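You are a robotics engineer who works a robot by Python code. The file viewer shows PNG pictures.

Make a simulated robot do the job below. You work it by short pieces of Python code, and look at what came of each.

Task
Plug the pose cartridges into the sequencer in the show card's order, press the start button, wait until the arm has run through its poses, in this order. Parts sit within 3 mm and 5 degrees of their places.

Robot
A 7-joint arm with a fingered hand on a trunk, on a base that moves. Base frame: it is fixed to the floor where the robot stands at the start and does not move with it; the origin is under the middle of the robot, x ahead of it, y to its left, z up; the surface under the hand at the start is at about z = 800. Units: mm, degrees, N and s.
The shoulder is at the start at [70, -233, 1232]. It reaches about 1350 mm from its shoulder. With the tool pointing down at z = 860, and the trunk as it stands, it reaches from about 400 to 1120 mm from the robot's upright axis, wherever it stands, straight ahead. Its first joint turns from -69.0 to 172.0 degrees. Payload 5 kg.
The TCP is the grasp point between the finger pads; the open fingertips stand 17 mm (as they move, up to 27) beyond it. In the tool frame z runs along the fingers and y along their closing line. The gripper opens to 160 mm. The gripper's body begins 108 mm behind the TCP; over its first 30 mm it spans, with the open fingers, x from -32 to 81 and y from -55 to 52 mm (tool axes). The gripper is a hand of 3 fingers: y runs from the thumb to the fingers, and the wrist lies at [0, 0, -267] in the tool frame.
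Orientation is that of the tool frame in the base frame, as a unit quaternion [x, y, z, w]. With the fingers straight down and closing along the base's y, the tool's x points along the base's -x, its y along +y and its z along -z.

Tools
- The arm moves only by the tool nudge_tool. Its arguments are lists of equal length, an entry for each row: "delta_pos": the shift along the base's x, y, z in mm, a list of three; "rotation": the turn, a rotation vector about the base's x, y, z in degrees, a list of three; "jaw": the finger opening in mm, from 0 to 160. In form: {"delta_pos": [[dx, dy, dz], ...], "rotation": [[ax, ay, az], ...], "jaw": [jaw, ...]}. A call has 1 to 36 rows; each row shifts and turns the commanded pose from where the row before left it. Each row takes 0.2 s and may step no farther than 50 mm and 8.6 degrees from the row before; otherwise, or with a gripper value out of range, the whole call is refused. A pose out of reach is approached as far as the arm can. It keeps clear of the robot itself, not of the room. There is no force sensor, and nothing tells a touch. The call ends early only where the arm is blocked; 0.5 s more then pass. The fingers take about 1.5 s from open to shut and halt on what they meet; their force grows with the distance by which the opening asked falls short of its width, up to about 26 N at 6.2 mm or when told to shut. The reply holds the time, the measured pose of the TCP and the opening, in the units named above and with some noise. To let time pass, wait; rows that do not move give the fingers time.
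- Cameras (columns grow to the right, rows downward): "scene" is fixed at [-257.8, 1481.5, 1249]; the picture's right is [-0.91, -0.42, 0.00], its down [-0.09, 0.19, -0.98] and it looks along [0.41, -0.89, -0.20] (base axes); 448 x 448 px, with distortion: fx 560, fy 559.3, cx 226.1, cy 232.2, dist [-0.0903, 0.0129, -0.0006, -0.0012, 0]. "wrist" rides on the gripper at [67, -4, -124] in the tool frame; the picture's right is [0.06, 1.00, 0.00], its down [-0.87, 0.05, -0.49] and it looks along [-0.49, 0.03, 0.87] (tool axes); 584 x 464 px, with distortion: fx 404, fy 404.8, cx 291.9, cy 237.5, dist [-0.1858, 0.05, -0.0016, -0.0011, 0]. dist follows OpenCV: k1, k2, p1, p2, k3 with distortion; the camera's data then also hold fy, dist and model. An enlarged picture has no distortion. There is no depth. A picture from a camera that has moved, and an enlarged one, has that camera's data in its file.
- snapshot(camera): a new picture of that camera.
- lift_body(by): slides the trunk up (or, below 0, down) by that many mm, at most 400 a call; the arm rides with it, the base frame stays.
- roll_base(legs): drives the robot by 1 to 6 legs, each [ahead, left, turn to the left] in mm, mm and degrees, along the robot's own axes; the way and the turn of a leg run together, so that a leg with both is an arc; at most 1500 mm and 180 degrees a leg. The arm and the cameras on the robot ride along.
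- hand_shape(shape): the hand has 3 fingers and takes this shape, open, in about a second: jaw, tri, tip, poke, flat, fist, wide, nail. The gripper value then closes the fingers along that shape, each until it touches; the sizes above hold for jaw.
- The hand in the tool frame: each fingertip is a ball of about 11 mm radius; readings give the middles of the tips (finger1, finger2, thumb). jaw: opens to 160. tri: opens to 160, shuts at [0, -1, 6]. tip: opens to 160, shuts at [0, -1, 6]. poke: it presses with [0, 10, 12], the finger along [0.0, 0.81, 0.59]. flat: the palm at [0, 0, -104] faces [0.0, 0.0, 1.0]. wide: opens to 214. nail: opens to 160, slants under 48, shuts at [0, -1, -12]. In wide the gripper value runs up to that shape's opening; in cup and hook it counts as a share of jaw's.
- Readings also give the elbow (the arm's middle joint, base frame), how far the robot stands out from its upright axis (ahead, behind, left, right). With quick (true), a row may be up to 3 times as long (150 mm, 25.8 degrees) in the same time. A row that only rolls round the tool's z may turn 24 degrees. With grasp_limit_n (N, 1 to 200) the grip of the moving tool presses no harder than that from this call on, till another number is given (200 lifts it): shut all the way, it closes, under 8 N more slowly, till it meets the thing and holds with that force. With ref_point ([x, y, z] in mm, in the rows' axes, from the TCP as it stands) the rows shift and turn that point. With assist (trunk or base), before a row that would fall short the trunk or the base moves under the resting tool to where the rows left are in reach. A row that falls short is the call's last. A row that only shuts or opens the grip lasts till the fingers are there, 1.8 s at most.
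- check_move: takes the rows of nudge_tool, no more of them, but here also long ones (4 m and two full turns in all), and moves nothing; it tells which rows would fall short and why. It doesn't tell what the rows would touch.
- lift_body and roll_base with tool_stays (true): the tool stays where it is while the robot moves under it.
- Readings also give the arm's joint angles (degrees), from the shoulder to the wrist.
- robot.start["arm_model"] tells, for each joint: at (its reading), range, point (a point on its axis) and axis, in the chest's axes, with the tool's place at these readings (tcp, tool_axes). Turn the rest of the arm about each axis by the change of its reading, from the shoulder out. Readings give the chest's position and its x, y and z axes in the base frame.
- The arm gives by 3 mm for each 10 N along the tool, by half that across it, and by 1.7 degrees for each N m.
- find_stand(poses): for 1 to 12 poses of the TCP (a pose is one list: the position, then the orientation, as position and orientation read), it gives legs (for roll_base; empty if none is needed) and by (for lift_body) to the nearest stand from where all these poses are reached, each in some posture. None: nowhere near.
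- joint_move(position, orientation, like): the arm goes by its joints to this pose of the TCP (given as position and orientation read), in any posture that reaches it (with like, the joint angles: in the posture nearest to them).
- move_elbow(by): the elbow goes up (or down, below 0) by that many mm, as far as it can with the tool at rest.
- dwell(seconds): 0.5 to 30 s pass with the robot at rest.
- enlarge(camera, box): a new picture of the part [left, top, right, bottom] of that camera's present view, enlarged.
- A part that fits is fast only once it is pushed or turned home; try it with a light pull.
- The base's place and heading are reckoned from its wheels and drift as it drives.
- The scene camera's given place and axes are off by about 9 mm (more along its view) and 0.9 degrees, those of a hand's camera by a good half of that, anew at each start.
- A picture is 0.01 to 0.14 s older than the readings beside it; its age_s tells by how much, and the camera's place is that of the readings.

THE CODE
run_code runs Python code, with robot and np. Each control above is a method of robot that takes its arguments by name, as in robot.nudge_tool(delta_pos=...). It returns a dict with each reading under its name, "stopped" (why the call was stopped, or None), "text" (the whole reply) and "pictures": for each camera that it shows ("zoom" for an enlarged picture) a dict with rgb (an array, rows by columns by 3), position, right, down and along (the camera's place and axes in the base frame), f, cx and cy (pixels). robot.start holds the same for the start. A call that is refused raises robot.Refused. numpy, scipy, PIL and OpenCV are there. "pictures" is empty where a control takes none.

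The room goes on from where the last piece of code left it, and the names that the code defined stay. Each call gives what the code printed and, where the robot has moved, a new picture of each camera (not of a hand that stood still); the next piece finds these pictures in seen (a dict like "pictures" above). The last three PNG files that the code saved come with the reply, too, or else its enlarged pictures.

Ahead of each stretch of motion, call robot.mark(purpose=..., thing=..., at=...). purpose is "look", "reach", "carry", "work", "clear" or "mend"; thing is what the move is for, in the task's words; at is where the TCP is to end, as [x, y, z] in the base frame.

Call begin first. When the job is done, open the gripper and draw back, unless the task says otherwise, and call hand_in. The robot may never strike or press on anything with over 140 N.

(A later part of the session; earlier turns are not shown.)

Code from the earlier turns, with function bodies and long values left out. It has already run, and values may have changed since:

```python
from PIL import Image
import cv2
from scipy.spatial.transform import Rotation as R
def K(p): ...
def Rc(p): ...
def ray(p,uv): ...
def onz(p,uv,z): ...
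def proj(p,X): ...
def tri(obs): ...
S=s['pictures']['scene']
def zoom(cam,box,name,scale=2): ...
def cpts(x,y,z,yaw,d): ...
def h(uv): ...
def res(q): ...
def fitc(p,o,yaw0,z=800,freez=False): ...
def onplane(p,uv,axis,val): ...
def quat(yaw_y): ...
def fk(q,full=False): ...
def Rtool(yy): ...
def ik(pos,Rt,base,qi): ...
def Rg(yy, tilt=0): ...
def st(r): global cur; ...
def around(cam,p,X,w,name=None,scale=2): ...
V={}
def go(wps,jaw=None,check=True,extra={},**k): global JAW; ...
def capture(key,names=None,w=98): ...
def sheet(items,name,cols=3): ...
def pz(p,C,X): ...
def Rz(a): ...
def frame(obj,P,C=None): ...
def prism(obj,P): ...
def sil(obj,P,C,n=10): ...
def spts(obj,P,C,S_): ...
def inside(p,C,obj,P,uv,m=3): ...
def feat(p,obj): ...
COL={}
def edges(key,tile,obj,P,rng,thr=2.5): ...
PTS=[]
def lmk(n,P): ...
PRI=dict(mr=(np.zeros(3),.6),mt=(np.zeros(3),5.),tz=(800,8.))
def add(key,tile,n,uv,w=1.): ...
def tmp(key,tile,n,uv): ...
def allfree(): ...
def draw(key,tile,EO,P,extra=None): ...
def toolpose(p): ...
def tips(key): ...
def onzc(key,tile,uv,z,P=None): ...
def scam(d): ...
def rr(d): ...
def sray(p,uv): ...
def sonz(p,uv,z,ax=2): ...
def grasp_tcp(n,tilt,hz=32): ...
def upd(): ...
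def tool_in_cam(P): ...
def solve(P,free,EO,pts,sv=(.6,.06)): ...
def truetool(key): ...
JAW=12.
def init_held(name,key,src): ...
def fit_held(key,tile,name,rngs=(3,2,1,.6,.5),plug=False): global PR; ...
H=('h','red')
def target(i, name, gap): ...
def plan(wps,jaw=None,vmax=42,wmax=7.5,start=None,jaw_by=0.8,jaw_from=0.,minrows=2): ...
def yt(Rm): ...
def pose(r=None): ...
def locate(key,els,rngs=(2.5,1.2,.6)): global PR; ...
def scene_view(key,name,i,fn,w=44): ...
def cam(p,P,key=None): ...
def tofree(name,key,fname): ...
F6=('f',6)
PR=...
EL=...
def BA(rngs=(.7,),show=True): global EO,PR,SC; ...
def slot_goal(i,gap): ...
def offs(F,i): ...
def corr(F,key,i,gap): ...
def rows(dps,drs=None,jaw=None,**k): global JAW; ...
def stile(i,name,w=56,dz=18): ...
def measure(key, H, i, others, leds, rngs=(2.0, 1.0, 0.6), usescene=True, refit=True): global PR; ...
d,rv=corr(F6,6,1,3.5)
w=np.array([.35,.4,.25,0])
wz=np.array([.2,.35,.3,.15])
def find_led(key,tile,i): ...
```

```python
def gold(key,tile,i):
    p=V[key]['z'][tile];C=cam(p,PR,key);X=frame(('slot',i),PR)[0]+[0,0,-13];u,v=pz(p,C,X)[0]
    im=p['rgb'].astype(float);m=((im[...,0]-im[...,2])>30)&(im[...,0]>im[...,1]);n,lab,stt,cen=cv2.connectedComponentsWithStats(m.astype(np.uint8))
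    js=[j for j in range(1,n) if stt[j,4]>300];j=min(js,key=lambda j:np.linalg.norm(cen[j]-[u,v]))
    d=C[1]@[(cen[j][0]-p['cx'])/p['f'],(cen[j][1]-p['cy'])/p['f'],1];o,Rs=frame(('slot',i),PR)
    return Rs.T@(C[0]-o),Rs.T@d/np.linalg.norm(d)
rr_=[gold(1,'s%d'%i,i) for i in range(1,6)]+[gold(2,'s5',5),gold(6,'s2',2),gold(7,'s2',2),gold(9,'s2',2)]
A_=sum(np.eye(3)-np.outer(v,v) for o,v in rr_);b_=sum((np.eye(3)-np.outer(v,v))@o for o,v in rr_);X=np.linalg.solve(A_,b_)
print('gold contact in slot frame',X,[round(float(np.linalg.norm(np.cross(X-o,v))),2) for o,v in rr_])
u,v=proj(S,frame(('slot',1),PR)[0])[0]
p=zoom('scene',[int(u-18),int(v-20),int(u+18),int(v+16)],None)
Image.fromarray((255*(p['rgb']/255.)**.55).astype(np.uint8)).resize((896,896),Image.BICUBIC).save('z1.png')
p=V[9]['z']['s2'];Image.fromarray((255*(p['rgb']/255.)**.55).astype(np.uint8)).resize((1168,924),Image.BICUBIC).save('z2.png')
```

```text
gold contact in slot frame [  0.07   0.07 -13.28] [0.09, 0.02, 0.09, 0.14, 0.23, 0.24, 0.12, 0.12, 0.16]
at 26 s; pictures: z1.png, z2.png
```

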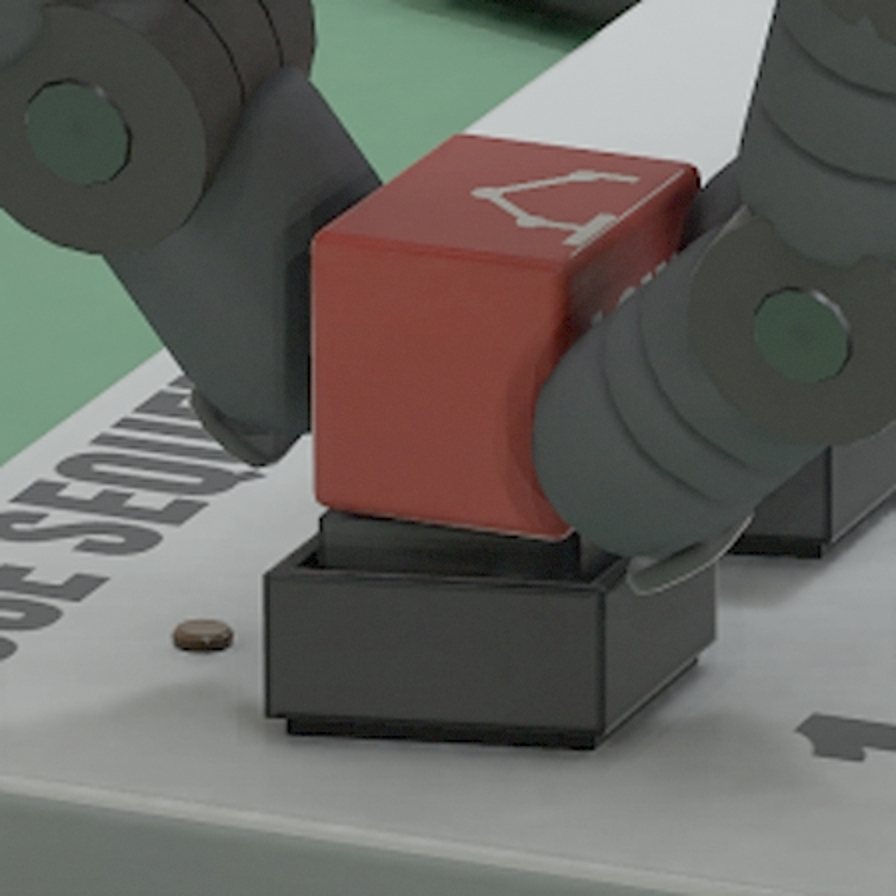

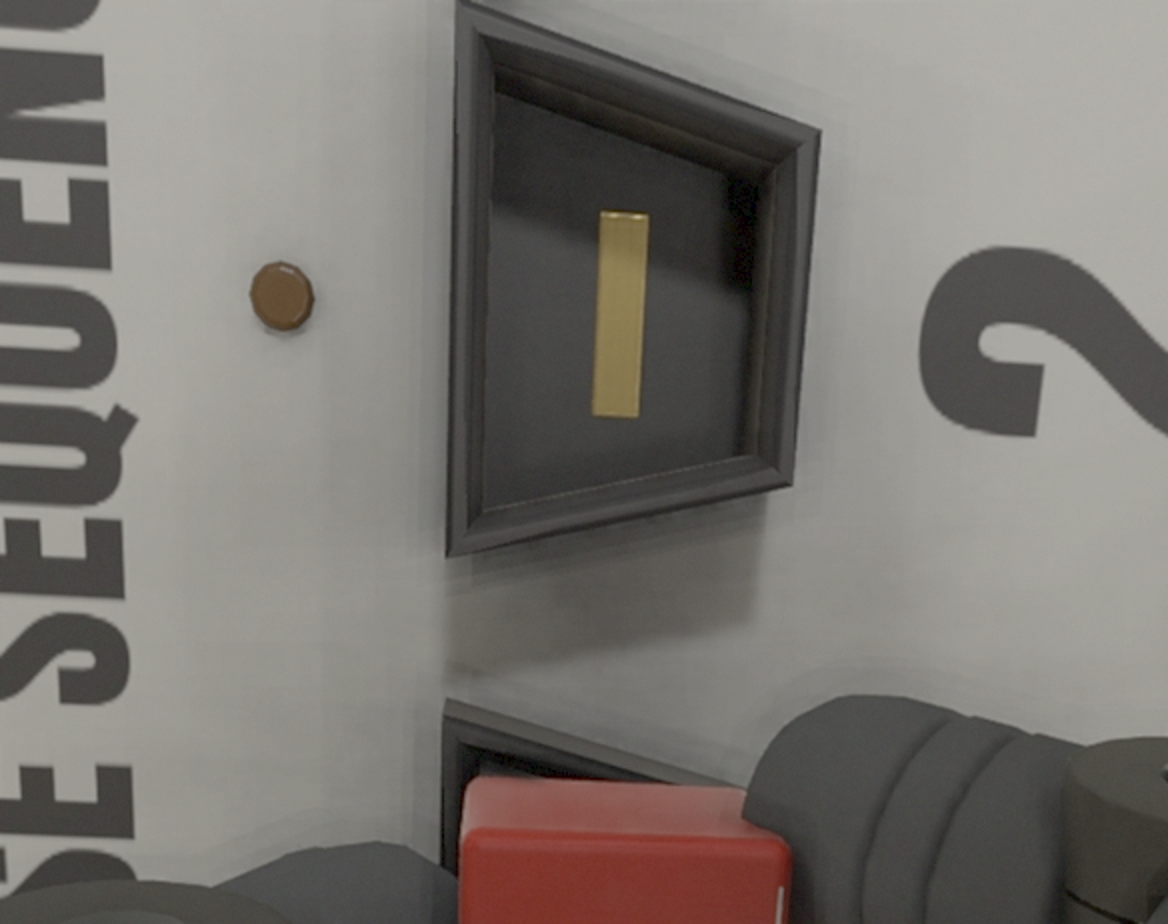

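```python
rows([[0,0,-1.5],[0,0,-1.5],[0,0,0]])
F=measure(10,H,1,[1,2],[2])
```

```text
{'stopped': None, 'clock': 26.5, 'position': [214.7, 444.2, 871.7], 'orientation': [0.712, -0.697, 0.038, 0.08], 'width': 23.8, 'fingertips': [[14.9, 20.6, 5.4], [-15.0, 21.0, 5.0], [0.4, -18.8, 3.2]], 'joint angles': [112.8, -13.8, -108.9, 110.6, -66.4, 20.5, 31.2], 'elbow': [338.8, 140.9, 1428.6], 'robot x, y, heading': [-229.8, 198.0, 0.2], 'chest position': [-226.9, 200.3, 1231.2]}
captured 10 ['s1', 's2']
view corr [-0.25 -0.82  0.18  0.02  0.01 -0.02] [0.21 0.22 0.21 0.08 0.08 0.06] [(22, 0.05), (46, 0.06), (2, 0.05)]
held: bottom in tool [-5.16 -1.14 34.52] head mid in tool [-0.59  0.95  4.74] | world [214.05 441.53 837.47] yaw/pitch/roll [-178.03    0.62    1.02] n 49 med 0.052 sd [0.3  0.26 0.27 0.52 0.31 0.66]
plug bottom - mouth [  0.43  -0.45 -13.52] rot [-1.   -0.66  0.21]
joint [(22, 0.02), (46, 0.06), (48, 0.04), (35, 0.04), (1, 0.05), (2, 0.06)] [0.16 0.13 0.05 0.18 0.23 0.27]
plug bottom - mouth [  0.47  -0.16 -12.78] rot [-0.05 -0.58  0.03]
at 27 s; pictures: scene, wrist, z1.png
```

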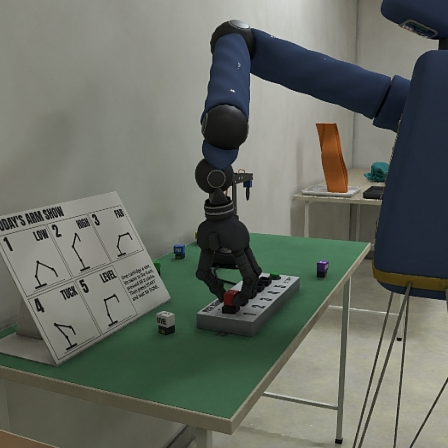

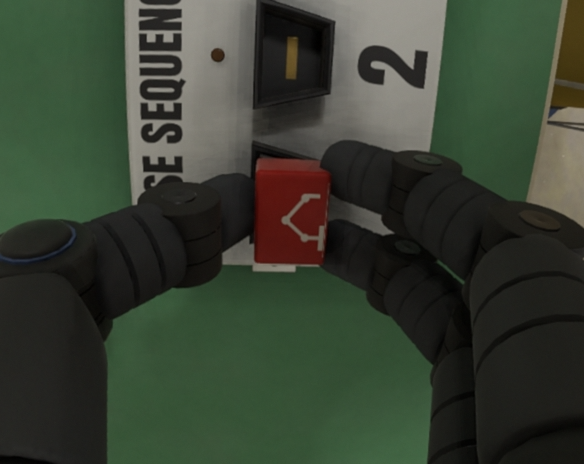

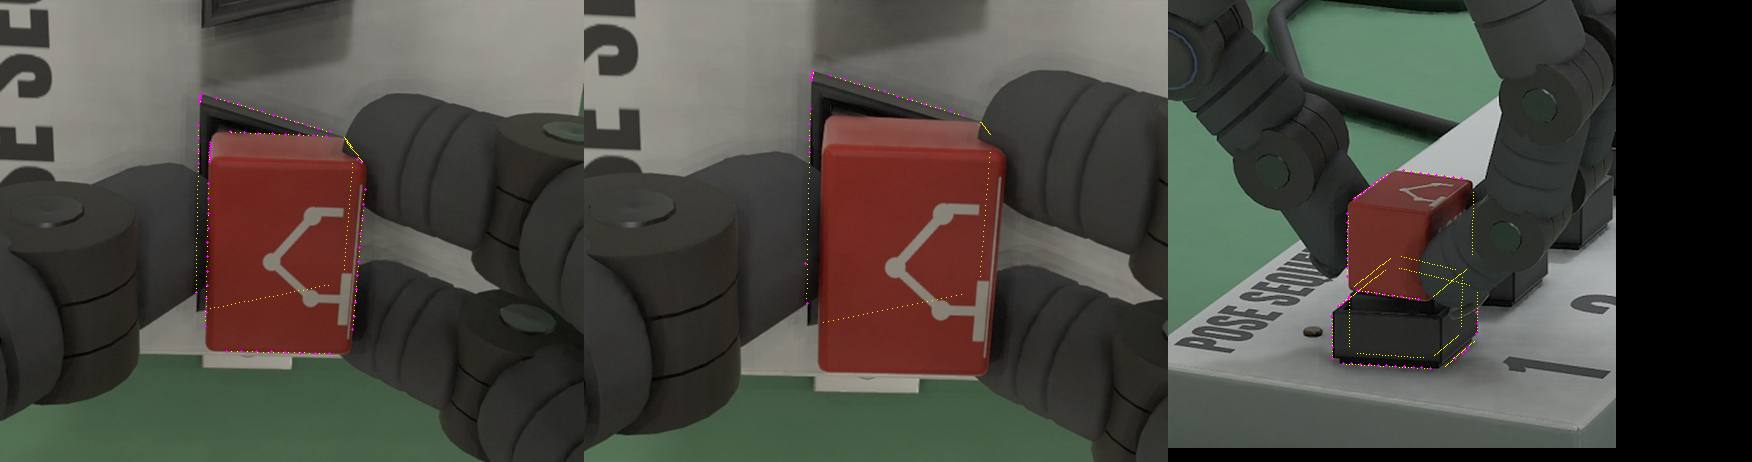

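```python
robot.mark(purpose='work',thing='light pull on LOW cartridge in slot 1',at=[214,443,875])
rows([[0,0,4],[0,0,4],[0,0,1.5],[0,0,0]])
F=measure(11,H,1,[1,2],[2])
```

```text
{'stopped': None, 'clock': 27.4, 'position': [213.9, 443.5, 873.0], 'orientation': [0.711, -0.697, 0.04, 0.081], 'width': 23.5, 'fingertips': [[14.9, 20.6, 5.4], [-15.0, 20.4, 5.5], [0.4, -18.8, 3.2]], 'joint angles': [113.2, -14.0, -109.1, 110.9, -65.9, 20.6, 31.5], 'elbow': [339.4, 140.8, 1434.8], 'robot x, y, heading': [-229.8, 198.0, 0.3], 'chest position': [-225.2, 200.5, 1233.6]}
captured 11 ['s1', 's2']
view corr [-0.11 -0.85  0.08  0.01  0.02  0.  ] [0.21 0.22 0.21 0.08 0.08 0.06] [(23, 0.03), (46, 0.06), (2, 0.05)]
held: bottom in tool [-5.3  -1.67 35.5 ] head mid in tool [-0.79  0.61  5.73] | world [214.26 441.57 837.55] yaw/pitch/roll [-178.15    0.95    1.14] n 48 med 0.054 sd [0.29 0.29 0.31 0.6  0.31 0.64]
plug bottom - mouth [  0.65  -0.41 -13.44] rot [-1.11 -0.98  0.09]
joint [(23, 0.02), (46, 0.06), (49, 0.05), (35, 0.03), (1, 0.06), (2, 0.06)] [0.16 0.13 0.05 0.18 0.23 0.27]
plug bottom - mouth [  0.46  -0.18 -12.64] rot [-0.25 -0.62  0.05]
at 27 s; pictures: scene, wrist, z1.png
```

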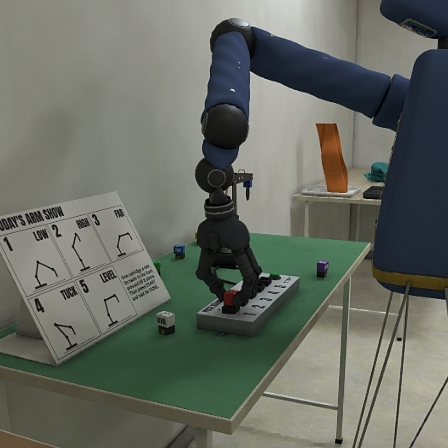

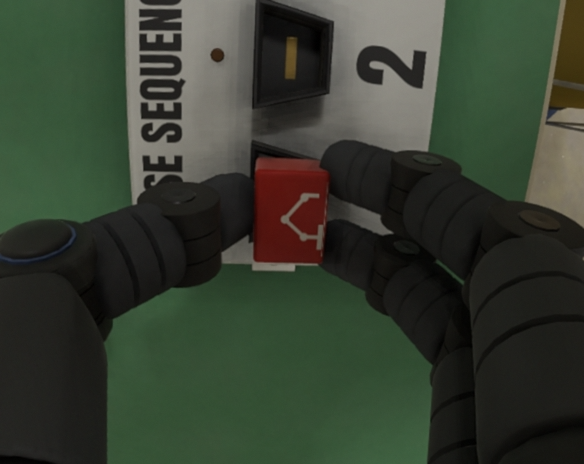

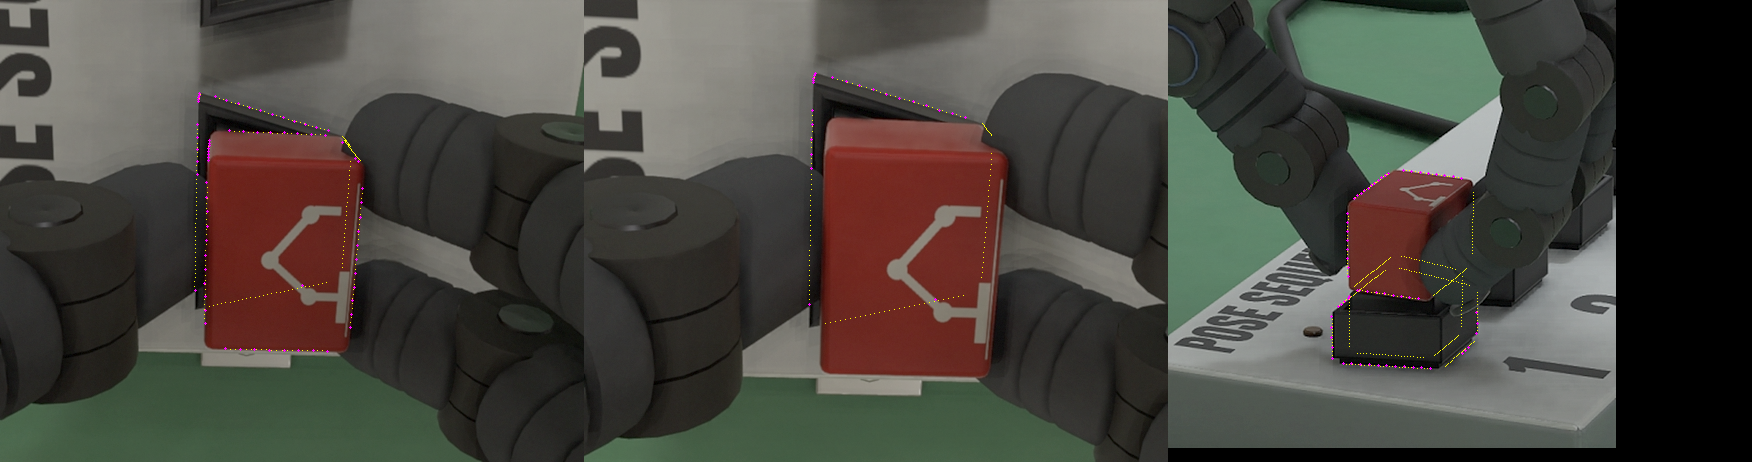

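```python
rows([[0,0,1.5],[0,0,1.5],[0,0,0]])
F=measure(12,H,1,[1,2],[2])
```

```text
{'stopped': None, 'clock': 28.1, 'position': [213.8, 443.5, 873.5], 'orientation': [0.711, -0.697, 0.04, 0.081], 'width': 23.2, 'fingertips': [[14.9, 20.6, 5.4], [-15.3, 20.2, 5.4], [-0.9, -20.4, 3.4]], 'joint angles': [113.3, -14.0, -109.1, 110.9, -66.0, 20.6, 31.6], 'elbow': [339.4, 140.8, 1434.8], 'robot x, y, heading': [-229.8, 198.0, 0.3], 'chest position': [-224.9, 200.8, 1233.6]}
captured 12 ['s1', 's2']
view corr [-0.12 -0.88  0.23  0.02  0.02  0.01] [0.22 0.22 0.21 0.08 0.08 0.06] [(23, 0.03), (46, 0.07), (2, 0.06)]
held: bottom in tool [-5.32 -1.76 36.12] head mid in tool [-0.89  0.47  6.33] | world [214.24 441.49 837.57] yaw/pitch/roll [-178.21    0.86    1.32] n 50 med 0.062 sd [0.28 0.3  0.3  0.6  0.31 0.63]
plug bottom - mouth [  0.62  -0.5  -13.42] rot [-1.29 -0.9   0.03]
joint [(23, 0.02), (46, 0.07), (49, 0.04), (36, 0.02), (1, 0.03), (2, 0.07)] [0.15 0.13 0.05 0.18 0.22 0.26]
plug bottom - mouth [  0.45  -0.2  -12.53] rot [-0.2  -0.58 -0.01]
at 28 s; pictures: scene, wrist, z1.png
```

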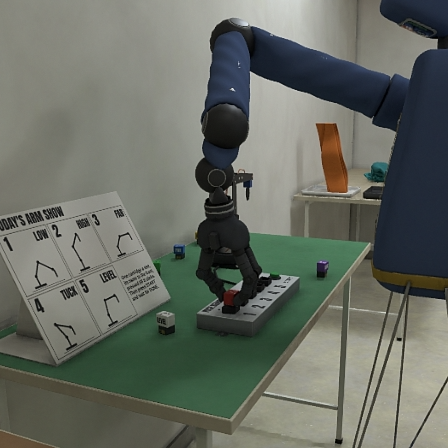

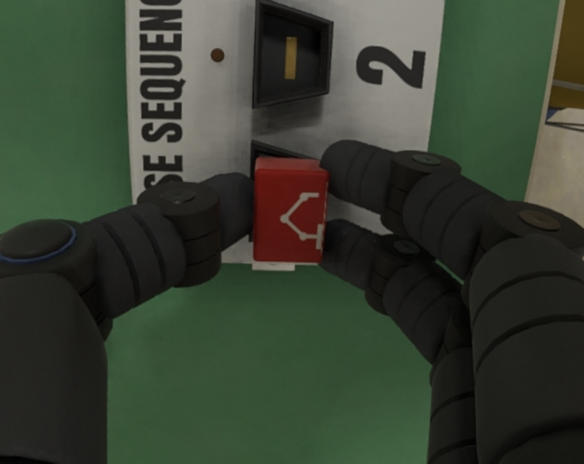

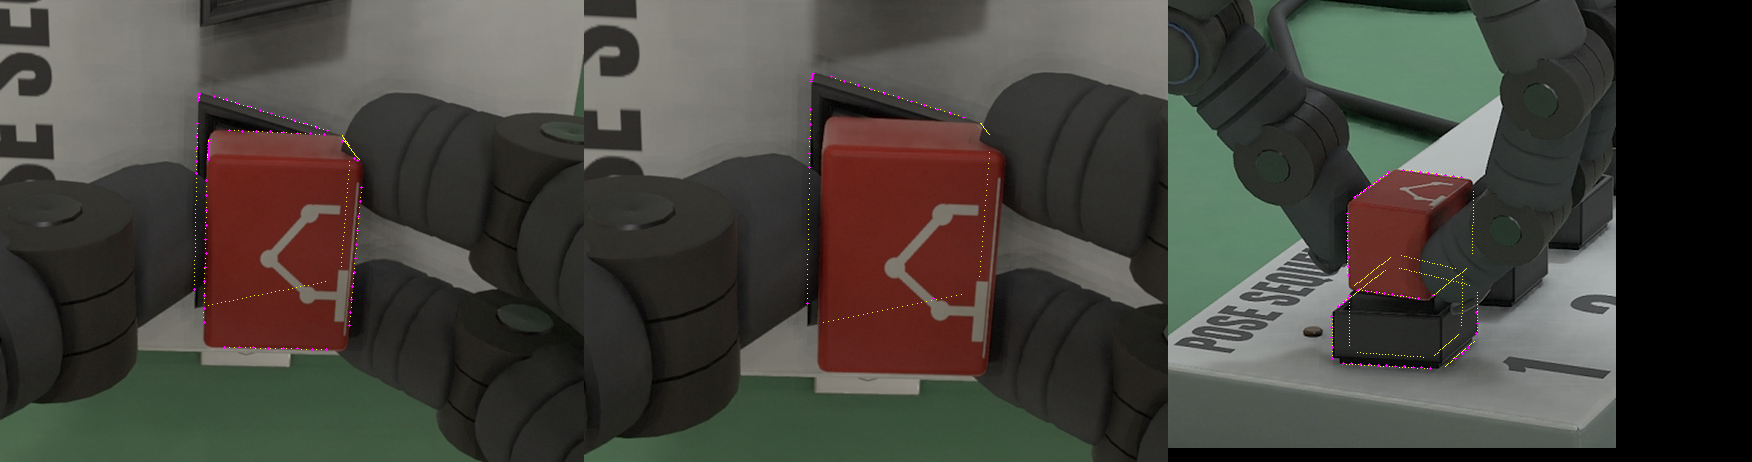

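```python
rows([[0,0,2],[0,0,1.5],[0,0,0]])
F=measure(13,H,1,[1,2],[2])
```

```text
{'stopped': None, 'clock': 28.8, 'position': [214.1, 444.1, 875.4], 'orientation': [0.712, -0.696, 0.04, 0.081], 'width': 22.4, 'fingertips': [[15.1, 20.4, 5.1], [-15.3, 20.2, 5.4], [0.0, -19.7, 4.4]], 'joint angles': [113.3, -13.8, -109.0, 111.1, -66.0, 20.5, 31.6], 'elbow': [338.9, 137.4, 1432.3], 'robot x, y, heading': [-229.8, 198.0, 0.3], 'chest position': [-223.9, 200.9, 1233.5]}
captured 13 ['s1', 's2']
view corr [ 0.86 -1.48 -1.02 -0.   -0.   -0.01] [0.22 0.22 0.21 0.08 0.08 0.06] [(22, 0.04), (46, 0.06), (2, 0.05)]
held: bottom in tool [-5.58 -1.91 36.49] head mid in tool [-0.95  0.32  6.73] | world [214.22 441.54 837.77] yaw/pitch/roll [-178.21    0.87    0.98] n 50 med 0.056 sd [0.27 0.26 0.28 0.53 0.31 0.6 ]
plug bottom - mouth [  0.61  -0.45 -13.23] rot [-0.95 -0.9   0.03]
joint [(22, 0.02), (46, 0.06), (48, 0.04), (36, 0.03), (1, 0.04), (2, 0.06)] [0.15 0.13 0.05 0.18 0.22 0.26]
plug bottom - mouth [  0.46  -0.18 -12.29] rot [ 0.07 -0.56 -0.07]
at 29 s; pictures: scene, wrist, z1.png
```

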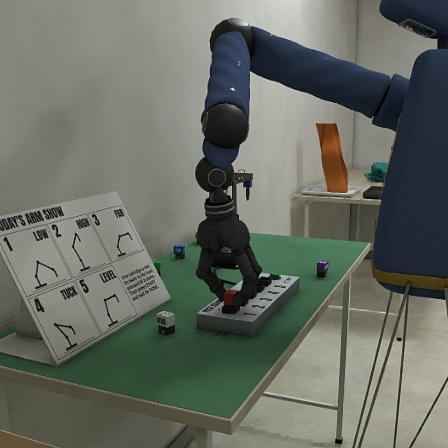

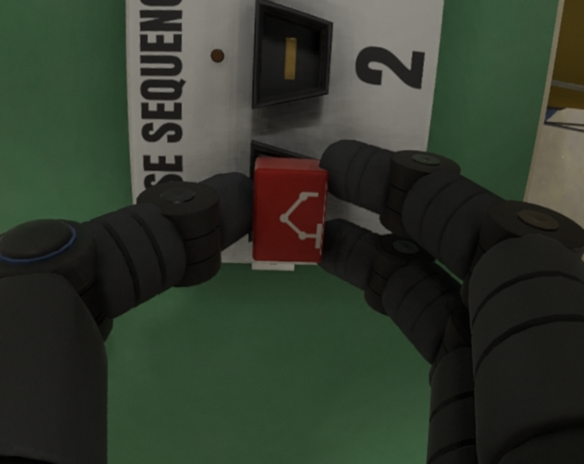

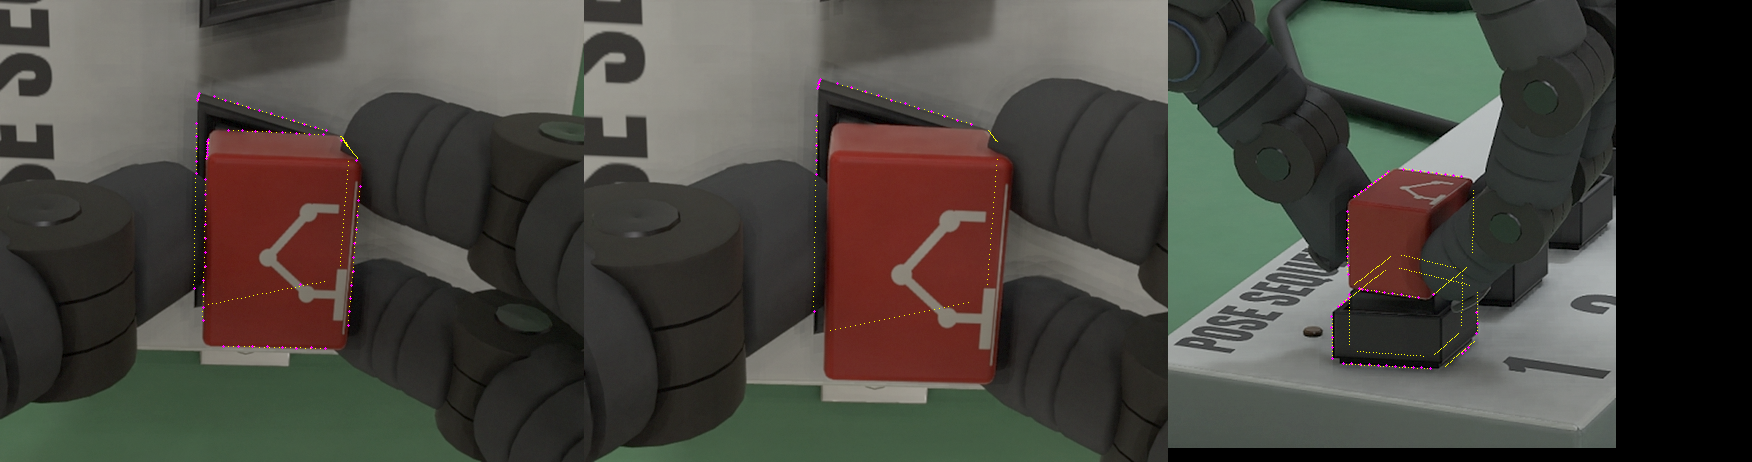

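```python
rows([[0,0,1.5],[0,0,1.],[0,0,0]])
F=measure(14,H,1,[1,2],[2])
```

```text
{'stopped': None, 'clock': 29.7, 'position': [214.1, 442.8, 879.3], 'orientation': [0.712, -0.696, 0.04, 0.079], 'width': 22.4, 'fingertips': [[15.0, 19.8, 6.0], [-15.3, 20.2, 5.4], [0.0, -19.7, 4.4]], 'joint angles': [113.6, -13.7, -108.6, 111.2, -66.2, 20.8, 31.6], 'elbow': [337.6, 140.1, 1439.4], 'robot x, y, heading': [-229.8, 198.0, 0.3], 'chest position': [-224.1, 200.7, 1233.8]}
captured 14 ['s1', 's2']
view corr [-0.58 -1.08 -0.22  0.01  0.02 -0.01] [0.22 0.23 0.21 0.08 0.08 0.06] [(24, 0.04), (47, 0.06), (2, 0.05)]
held: bottom in tool [-5.59 -1.82 36.45] head mid in tool [-0.95  0.33  6.69] | world [214.13 441.5  842.4 ] yaw/pitch/roll [-178.14    0.69    0.84] n 50 med 0.054 sd [0.27 0.26 0.28 0.52 0.31 0.6 ]
plug bottom - mouth [ 0.52 -0.48 -8.59] rot [-0.82 -0.72  0.1 ]
joint [(24, 0.03), (47, 0.07), (49, 0.04), (36, 0.02), (4, 0.04), (2, 0.07)] [0.13 0.13 0.05 0.18 0.22 0.23]
plug bottom - mouth [ 0.45 -0.24 -7.54] rot [ 0.16 -0.51 -0.03]
at 30 s; pictures: scene, wrist, z1.png
```

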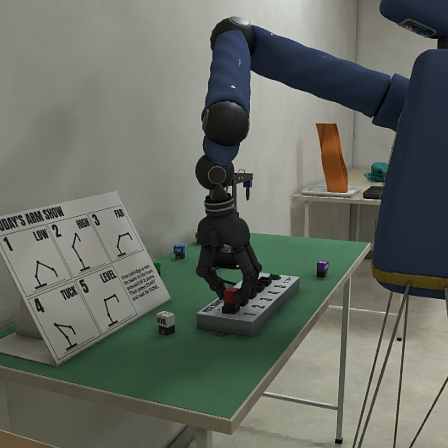

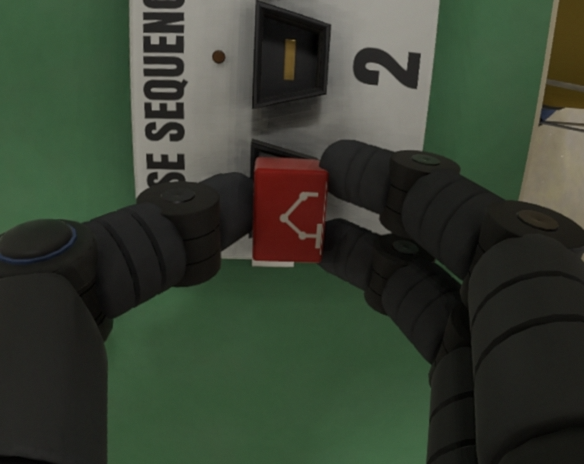

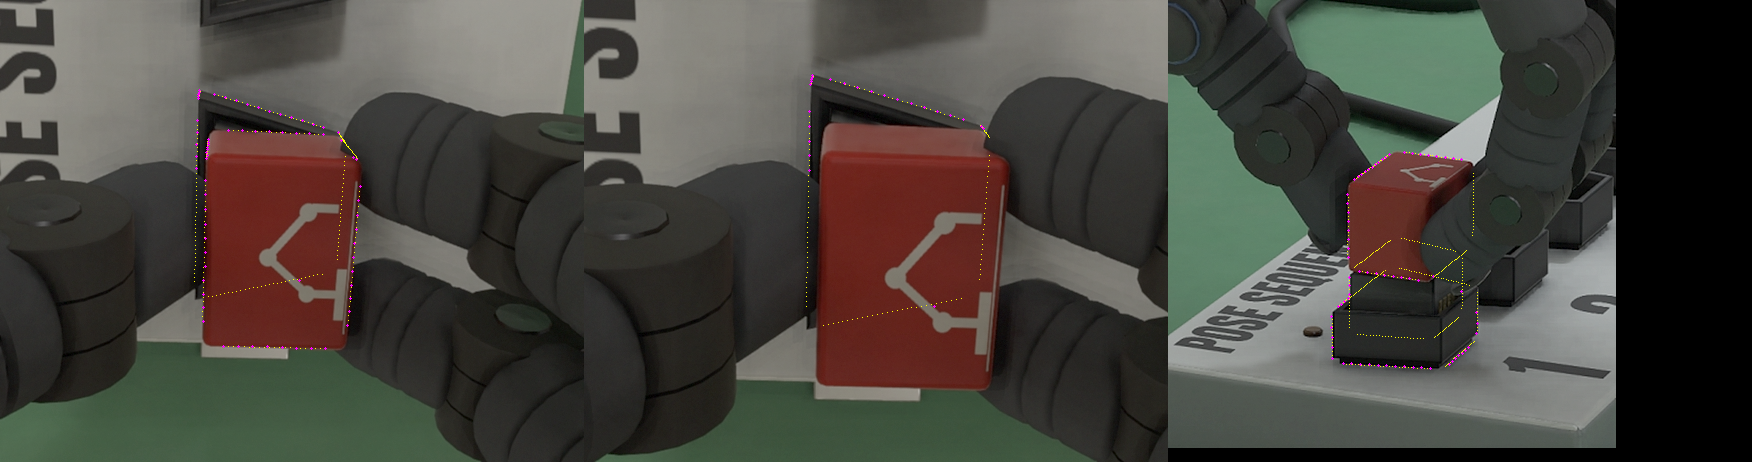

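```python
robot.mark(purpose='mend',thing='LOW cartridge: lift clear and press home again in slot 1',at=[214,443,872])
rows([[0,0,z] for z in (3,5,3,0,-2,-4,-5,-5,-4,-4,-3,-2.5,0)])
F=measure(15,H,1,[1,2],[2])
```

```text
{'stopped': None, 'clock': 32.3, 'position': [214.9, 443.3, 872.6], 'orientation': [0.712, -0.696, 0.039, 0.08], 'width': 24.2, 'fingertips': [[14.6, 21.7, 4.8], [-14.9, 21.5, 4.3], [-0.3, -18.6, 2.8]], 'joint angles': [112.6, -13.9, -109.2, 110.5, -66.3, 20.4, 31.1], 'elbow': [342.4, 141.4, 1427.6], 'robot x, y, heading': [-229.8, 198.0, 0.2], 'chest position': [-226.5, 200.6, 1233.8]}
captured 15 ['s1', 's2']
view corr [-0.23 -1.18  0.64  0.01  0.02 -0.04] [0.21 0.22 0.2  0.08 0.08 0.06] [(22, 0.03), (45, 0.05), (2, 0.05)]
held: bottom in tool [-5.08 -1.46 34.65] head mid in tool [-0.77  1.09  4.87] | world [214.51 441.46 837.12] yaw/pitch/roll [-178.33    1.37    1.52] n 50 med 0.037 sd [0.17 0.31 0.39 0.63 0.31 0.47]
plug bottom - mouth [  0.9   -0.53 -13.87] rot [-1.48 -1.41 -0.1 ]
joint [(22, 0.01), (45, 0.07), (49, 0.04), (36, 0.04), (1, 0.12), (2, 0.05)] [0.16 0.13 0.05 0.18 0.23 0.27]
plug bottom - mouth [  0.41  -0.19 -12.79] rot [-0.18 -0.42  0.03]
at 32 s; pictures: scene, wrist, z1.png
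```

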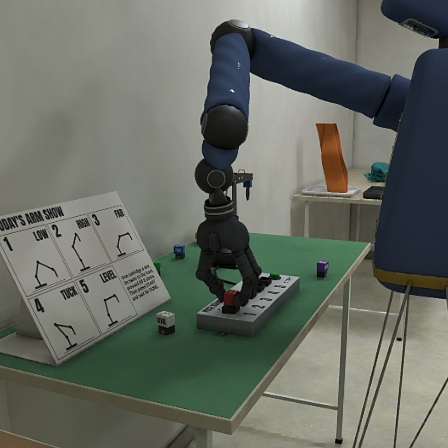

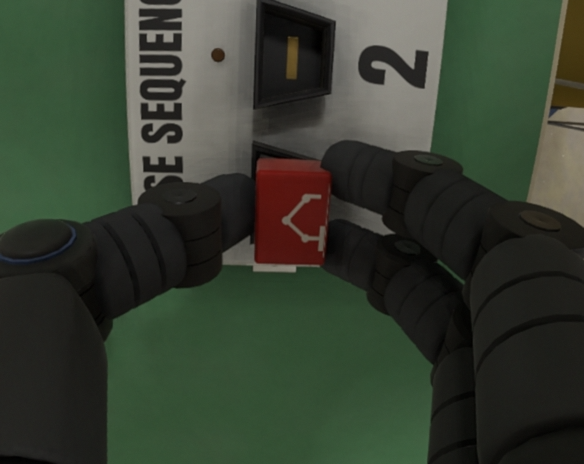

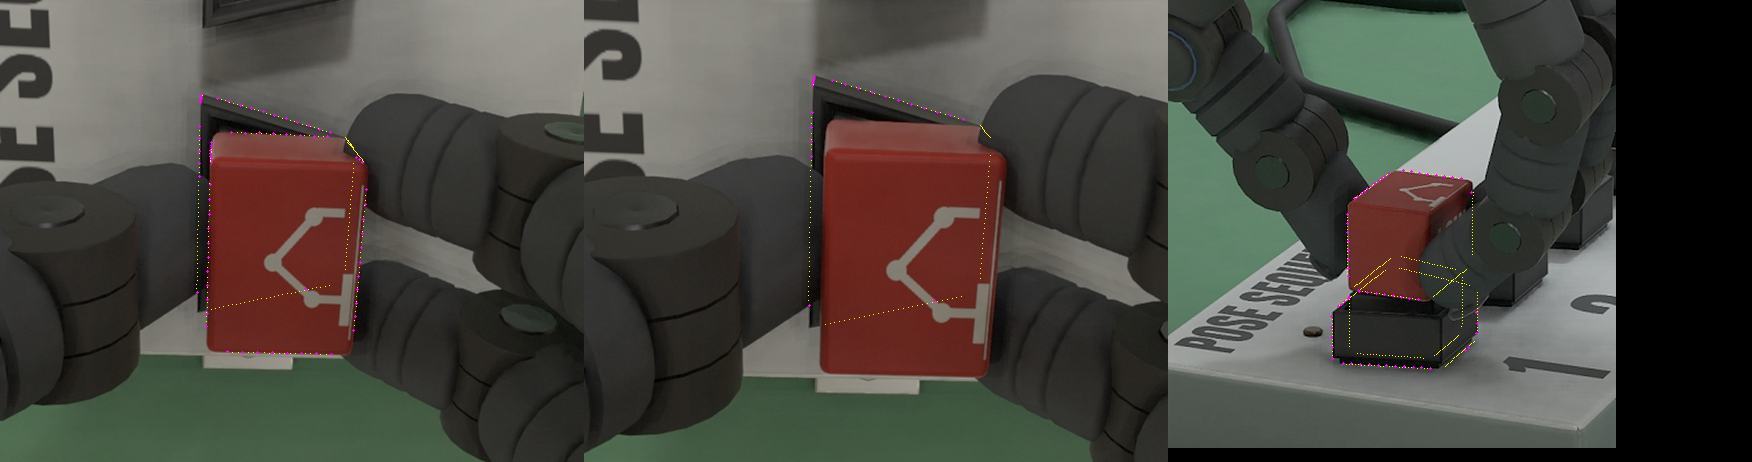

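```python
robot.mark(purpose='work',thing='light pull on LOW cartridge in slot 1',at=[214,443,875])
rows([[0,0,z] for z in (4,5,3,2,1,0)])
F=measure(16,H,1,[1,2],[2])
```

```text
{'stopped': None, 'clock': 33.8, 'position': [214.6, 442.9, 873.8], 'orientation': [0.713, -0.696, 0.039, 0.08], 'width': 22.8, 'fingertips': [[14.6, 21.7, 4.8], [-15.0, 20.6, 5.9], [0.2, -19.4, 2.2]], 'joint angles': [112.9, -13.7, -108.8, 111.0, -66.5, 20.4, 31.4], 'elbow': [340.8, 135.2, 1432.8], 'robot x, y, heading': [-229.8, 198.1, 0.3], 'chest position': [-224.5, 200.7, 1233.1]}
captured 16 ['s1', 's2']
view corr [ 0.32 -0.62 -0.35  0.02  0.01 -0.03] [0.22 0.22 0.21 0.08 0.08 0.06] [(22, 0.03), (46, 0.06), (2, 0.06)]
held: bottom in tool [-5.73 -1.43 36.06] head mid in tool [-0.97  0.7   6.32] | world [214.25 441.58 837.64] yaw/pitch/roll [-178.29    0.66    0.63] n 46 med 0.059 sd [0.29 0.32 0.36 0.64 0.35 0.66]
plug bottom - mouth [  0.63  -0.4  -13.35] rot [-0.61 -0.67 -0.04]
joint [(22, 0.02), (46, 0.07), (49, 0.03), (36, 0.04), (1, 0.02), (2, 0.07)] [0.15 0.13 0.05 0.18 0.22 0.26]
plug bottom - mouth [  0.45  -0.2  -12.46] rot [ 0.24 -0.33 -0.1 ]
at 34 s; pictures: scene, wrist, z1.png
```

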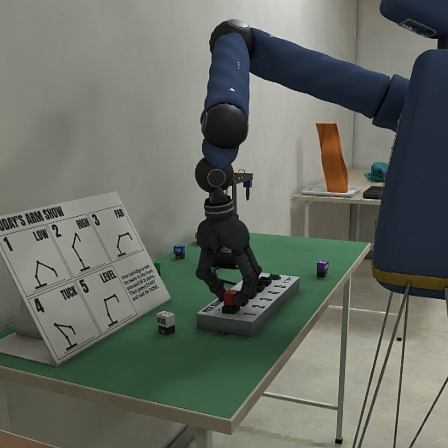

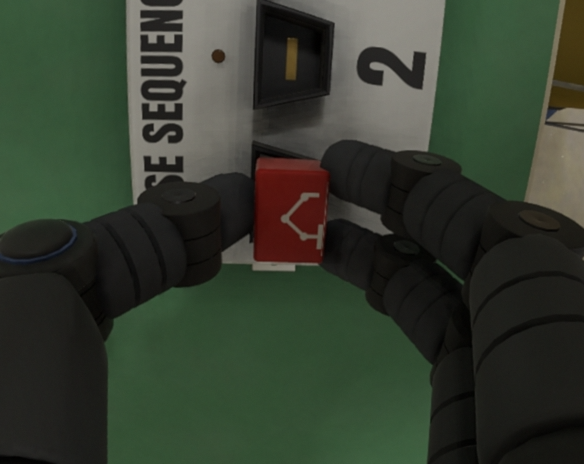

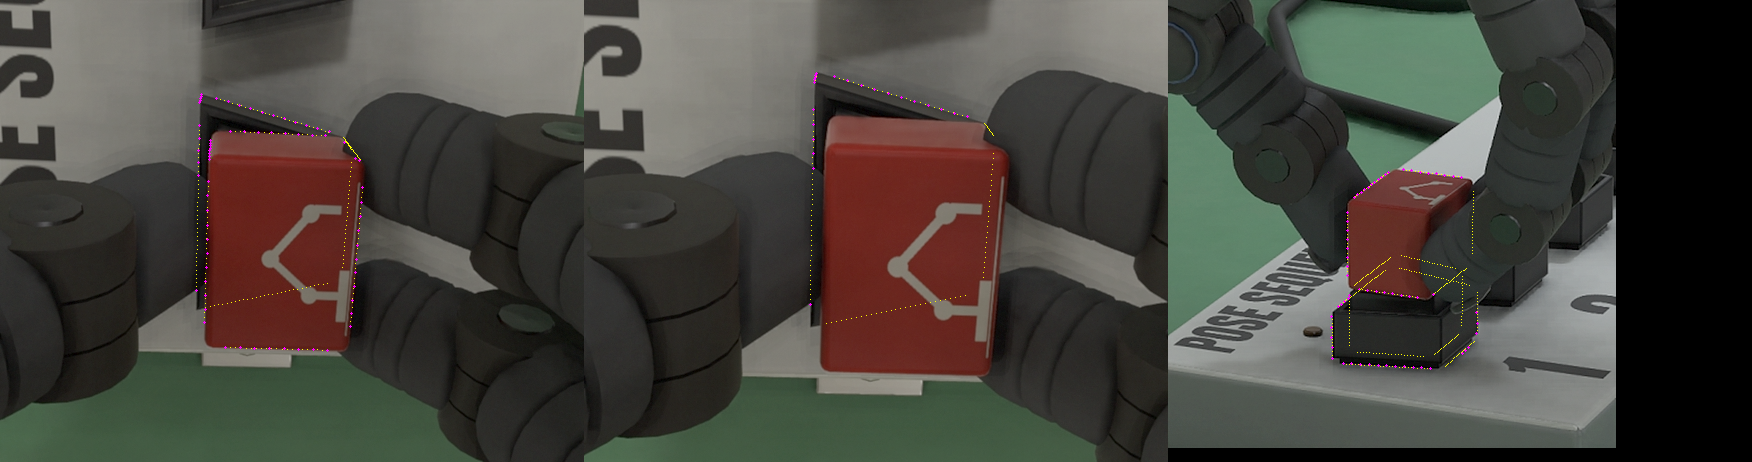

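```python
PR['plug'][3]=-.05;PRI['plug']=(np.array([21.2,31.2,21.8,0]),np.array([1,1,1,.05]))
def boxd(X,lo,hi):
    return np.linalg.norm(np.maximum(0,np.maximum(np.array(lo)-X,X-np.array(hi))),axis=-1)
ONT={'blue','green','white','yellow'};PLACED={1}
def clear(q,held=False,skip=(),arm=True):
    sp=[(15,30,0,14),(-15,30,0,14),(0,-30,0,14),(15,45,-25,16),(-15,45,-25,16),(0,-42,-22,17),(15,62,-60,16),(-15,62,-60,16),(0,-65,-58,18),(0,22,-130,36),(0,-22,-130,36),(76,-4,-136,23),(0,0,-200,35),(0,0,-267,43)]+([(0,0,22,24)] if held else [])
    sp=np.array(sp,float);best={};qj=np.array(cur['joint angles'])
    for n_,k in enumerate(q):
        Rk=Rtool(k[3])@R.from_rotvec([k[5],k[4],0],degrees=True).as_matrix();X=k[:3]+sp[:,:3]@Rk.T;r=sp[:,3]
        if arm:
            b=(-228,198,0.3,1232);qj,e,el=ik(k[:3],Rk,b,qj);j5=fk(qj,True)[2][4]+[b[0]+3,b[1]+1.4,b[3]]
            X=np.r_[X,[j5+(el-j5)*t for t in np.linspace(0,1,8)]];r=np.r_[r,[58]*8]
        D=dict(wall=695-.033*X[:,1]-X[:,0],toy=np.minimum(boxd(X,[425,-215,800],[495,-30,1088]),boxd(X,[382,-125,800],[532,10,888])))
        cz=np.linspace(800,1066,20);D['card']=np.min([boxd(X,[422+(z-800)*.56-8,330,z-7],[max(422+(z-800)*.56+8,640 if z<810 else 0),760,z+7]) for z in cz],0)
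        for n in ONT-set(skip): D[n]=boxd(X,[PR[n][0]-18,PR[n][1]-18,800],[PR[n][0]+18,PR[n][1]+18,843])
        for i in PLACED-set(skip):
            o=frame(('slot',i),PR)[0];D['in%d'%i]=boxd(X,o+[-12,-16,0],o+[12,16,30])
        for n,d in D.items():
            m=(d-r).min()
            if n not in best or m<best[n][0]: best[n]=(round(float(m)),n_)
    print('clearance',best)
G=grasp_tcp('yellow',-4);p,Rm=pose();a=yt(Rm);print(G,p,a)
wps=[(p+[0,0,42],*a),([300,355,975],165,6,-2),([560,95,1010],108,-3,0),([615,-90,1000],97,-4,0),(G+[-3,8,80],96.2,-4,0)]
rw,q=plan(wps,jaw=44);print(len(q));clear(q[2:]);print(robot.check_move(**rw)['text'])
```

```text
[ 644.49 -240.19  838.58] [214.62 442.76 874.15] (181.249466324053, 9.719569271049219, -3.379635227953168)
24
clearance {'wall': (33, 21), 'toy': (29, 14), 'card': (88, 7), 'blue': (142, 18), 'yellow': (62, 21), 'green': (153, 9), 'white': (130, 0), 'in1': (52, 0)}
every row is in reach
fingertips at the last pose, as now bent (base frame): [[624.0, -213.0, 914.0], [653.0, -209.0, 915.0], [643.0, -252.0, 917.0]]
at 34 s; pictures: scene, wrist
```

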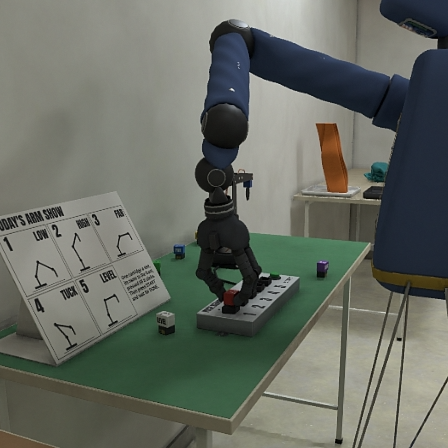

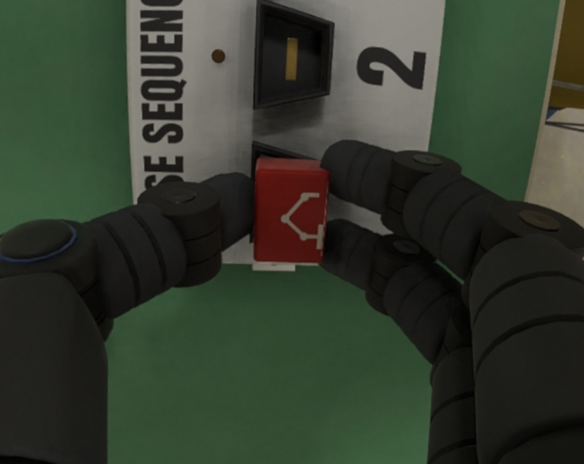

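```python
robot.mark(purpose='clear',thing='LOW cartridge',at=[214,443,915])
rows([[0,0,-2],[0,0,0]],jaw=[26,44])
wps=[(p+[0,0,42],*a),([300,355,980],165,6,-2),([565,95,1025],108,-3,0),([620,-90,1010],97,-4,0),(G+[-3,8,80],96.2,-4,0)]
robot.mark(purpose='reach',thing='HIGH cartridge',at=[float(x) for x in G])
go(wps,jaw=44)
def seated(i,n,tag):
    global PR
    stile(i,tag,44,12);F=('f',tag);o,Rs=frame(('slot',i),PR);PR[F]=np.r_[o+[0,0,-12.6],PR['seq'][3],0,0];COL[F]=n
    PRI[F]=(PR[F].copy(),np.array([1,.2,3,1,1,2.]))
    for rng in (2,1,.6):
        E=[edges('S',tag,('head',F),PR,rng)];PR,rs,sd=solve(PR,[F],E,[])
    print(n,end=' ');offs(F,i);return draw('S',tag,E,PR)
im=seated(1,'red','r1')
capture(17,['yellow']);PR[('v',17)]=np.zeros(6)
E=[edges(17,'yellow',('head','yellow'),PR,2.5)]
sheet([draw(17,'yellow',E,PR),im],'z1.png',2)
```

```text
{'stopped': None, 'clock': 35.0, 'position': [215.9, 442.1, 872.4], 'orientation': [0.713, -0.696, 0.04, 0.081], 'width': 45.3, 'fingertips': [[15.1, 32.3, 5.6], [-15.3, 32.1, 6.0], [-0.8, -33.7, 3.7]], 'joint angles': [113.4, -13.9, -109.2, 111.0, -65.7, 20.6, 31.5], 'elbow': [337.9, 139.5, 1434.4], 'robot x, y, heading': [-229.8, 198.0, 0.3], 'chest position': [-224.9, 201.3, 1232.8]}
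{'stopped': None, 'clock': 41.0, 'position': [639.2, -233.2, 918.1], 'orientation': [-0.057, 0.998, 0.0, 0.032], 'width': 44.9, 'fingertips': [[14.9, 32.6, 6.2], [-15.5, 32.5, 5.8], [0.5, -33.5, 4.9]], 'joint angles': [116.3, 44.3, -129.1, 86.9, -67.8, 16.9, 34.4], 'elbow': [229.4, -404.5, 1400.2], 'robot x, y, heading': [-229.8, 198.0, 0.2], 'chest position': [-223.3, 195.7, 1232.5]}
rows 25 yaw/tilt [96.36 -3.67  0.25]
red plug bottom - mouth [ -0.05  -0.01 -12.46] rot [0.41 0.06 0.09]
captured 17 ['yellow']
at 41 s; pictures: scene, wrist, z1.png
```

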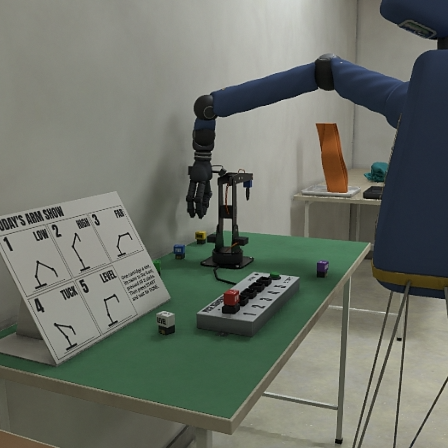

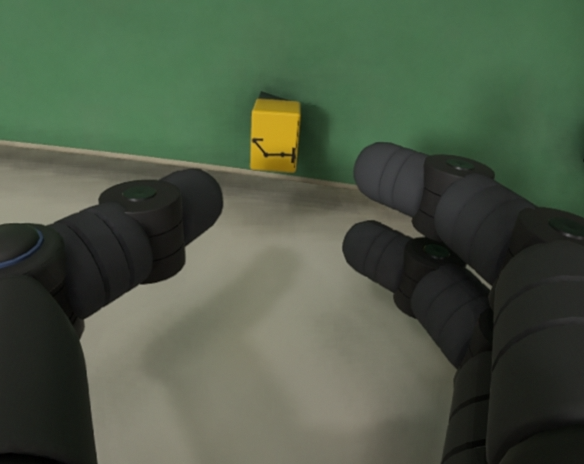

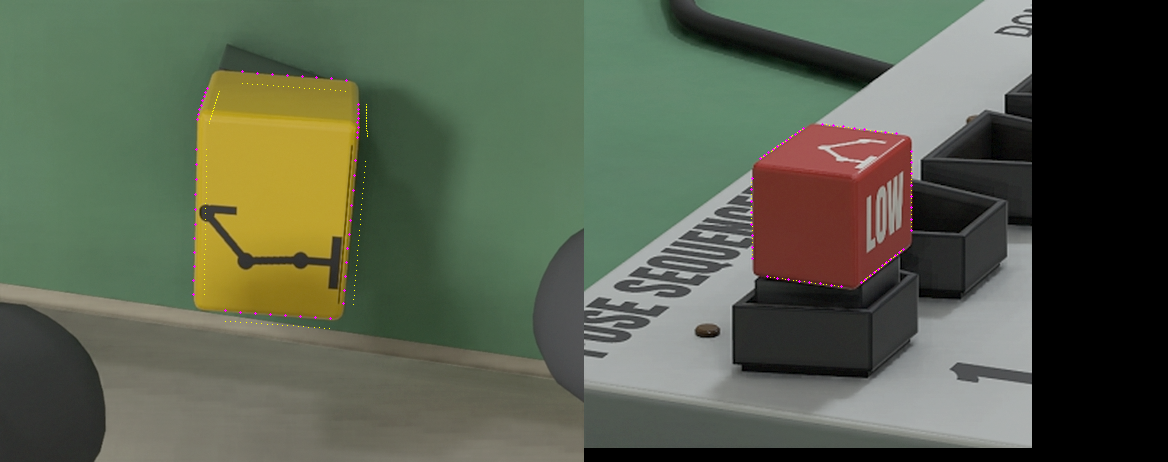

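```python
def refine(key,n,extra=()):
    global PR
    for rng in (3,1.5,.7):
        E=[edges(key,n,('head',n),PR,rng)]+[edges(*e,PR,min(rng,1)) for e in EL if e[2]==('head',n) and e[0]!=key]
        PR,rs,sd=solve(PR,[n,('v',key)],E,[],sv=(1.,.08))
    print(n,PR[n],'view',PR[('v',key)],[(len(a),round(float(np.median(np.abs(a)))*.2,2)) for a in rs if len(a)]);upd();return E
E=refine(17,'yellow')
G=grasp_tcp('yellow',-4,33);st0=truetool(17);print(G,st0[0])
go([(G+[0,0,35],PR['yellow'][2],-4),(G,PR['yellow'][2],-4)],jaw=38,vmax=24,start=st0)
capture(18,['yellow']);PR[('v',18)]=np.zeros(6)
E=locate(18,[('yellow',('head','yellow'))],(3,1.5,.7))
p,Rm=truetool(18);print('off',G-p,Rm.T@(G-p),yt(Rm))
sheet([draw(18,'yellow',E,PR)],'z1.png',1)
```

```text
yellow [ 644.98 -240.89   95.96] view [ 1.51  1.54 -0.22  0.04 -0.04  0.02] [(54, 0.02), (52, 0.05)]
[ 644.51 -240.23  839.58] [ 641.33 -233.08  918.23]
{'stopped': None, 'clock': 42.6, 'position': [644.9, -237.0, 840.9], 'orientation': [-0.051, 0.998, 0.004, 0.035], 'width': 36.4, 'fingertips': [[14.8, 28.5, 6.3], [-14.9, 28.9, 6.4], [0.3, -30.1, 4.9]], 'joint angles': [108.0, 45.6, -124.8, 85.2, -65.8, 11.7, 33.5], 'elbow': [246.0, -409.8, 1339.6], 'robot x, y, heading': [-229.8, 198.0, 0.2], 'chest position': [-223.0, 195.6, 1232.7]}
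rows 6 yaw/tilt [95.75 -4.11 -0.01]
captured 18 ['yellow']
view corr [ 1.46  1.44  0.59  0.02 -0.03  0.02] [0.22 0.19 0.24 0.08 0.08 0.07] [(54, 0.03)]
off [-1.33 -3.59 -3.23] [ 1.91 -3.45  3.1 ] (95.7719452196114, -4.139269678411489, -0.03467204292032769)
at 43 s; pictures: scene, wrist, z1.png
```

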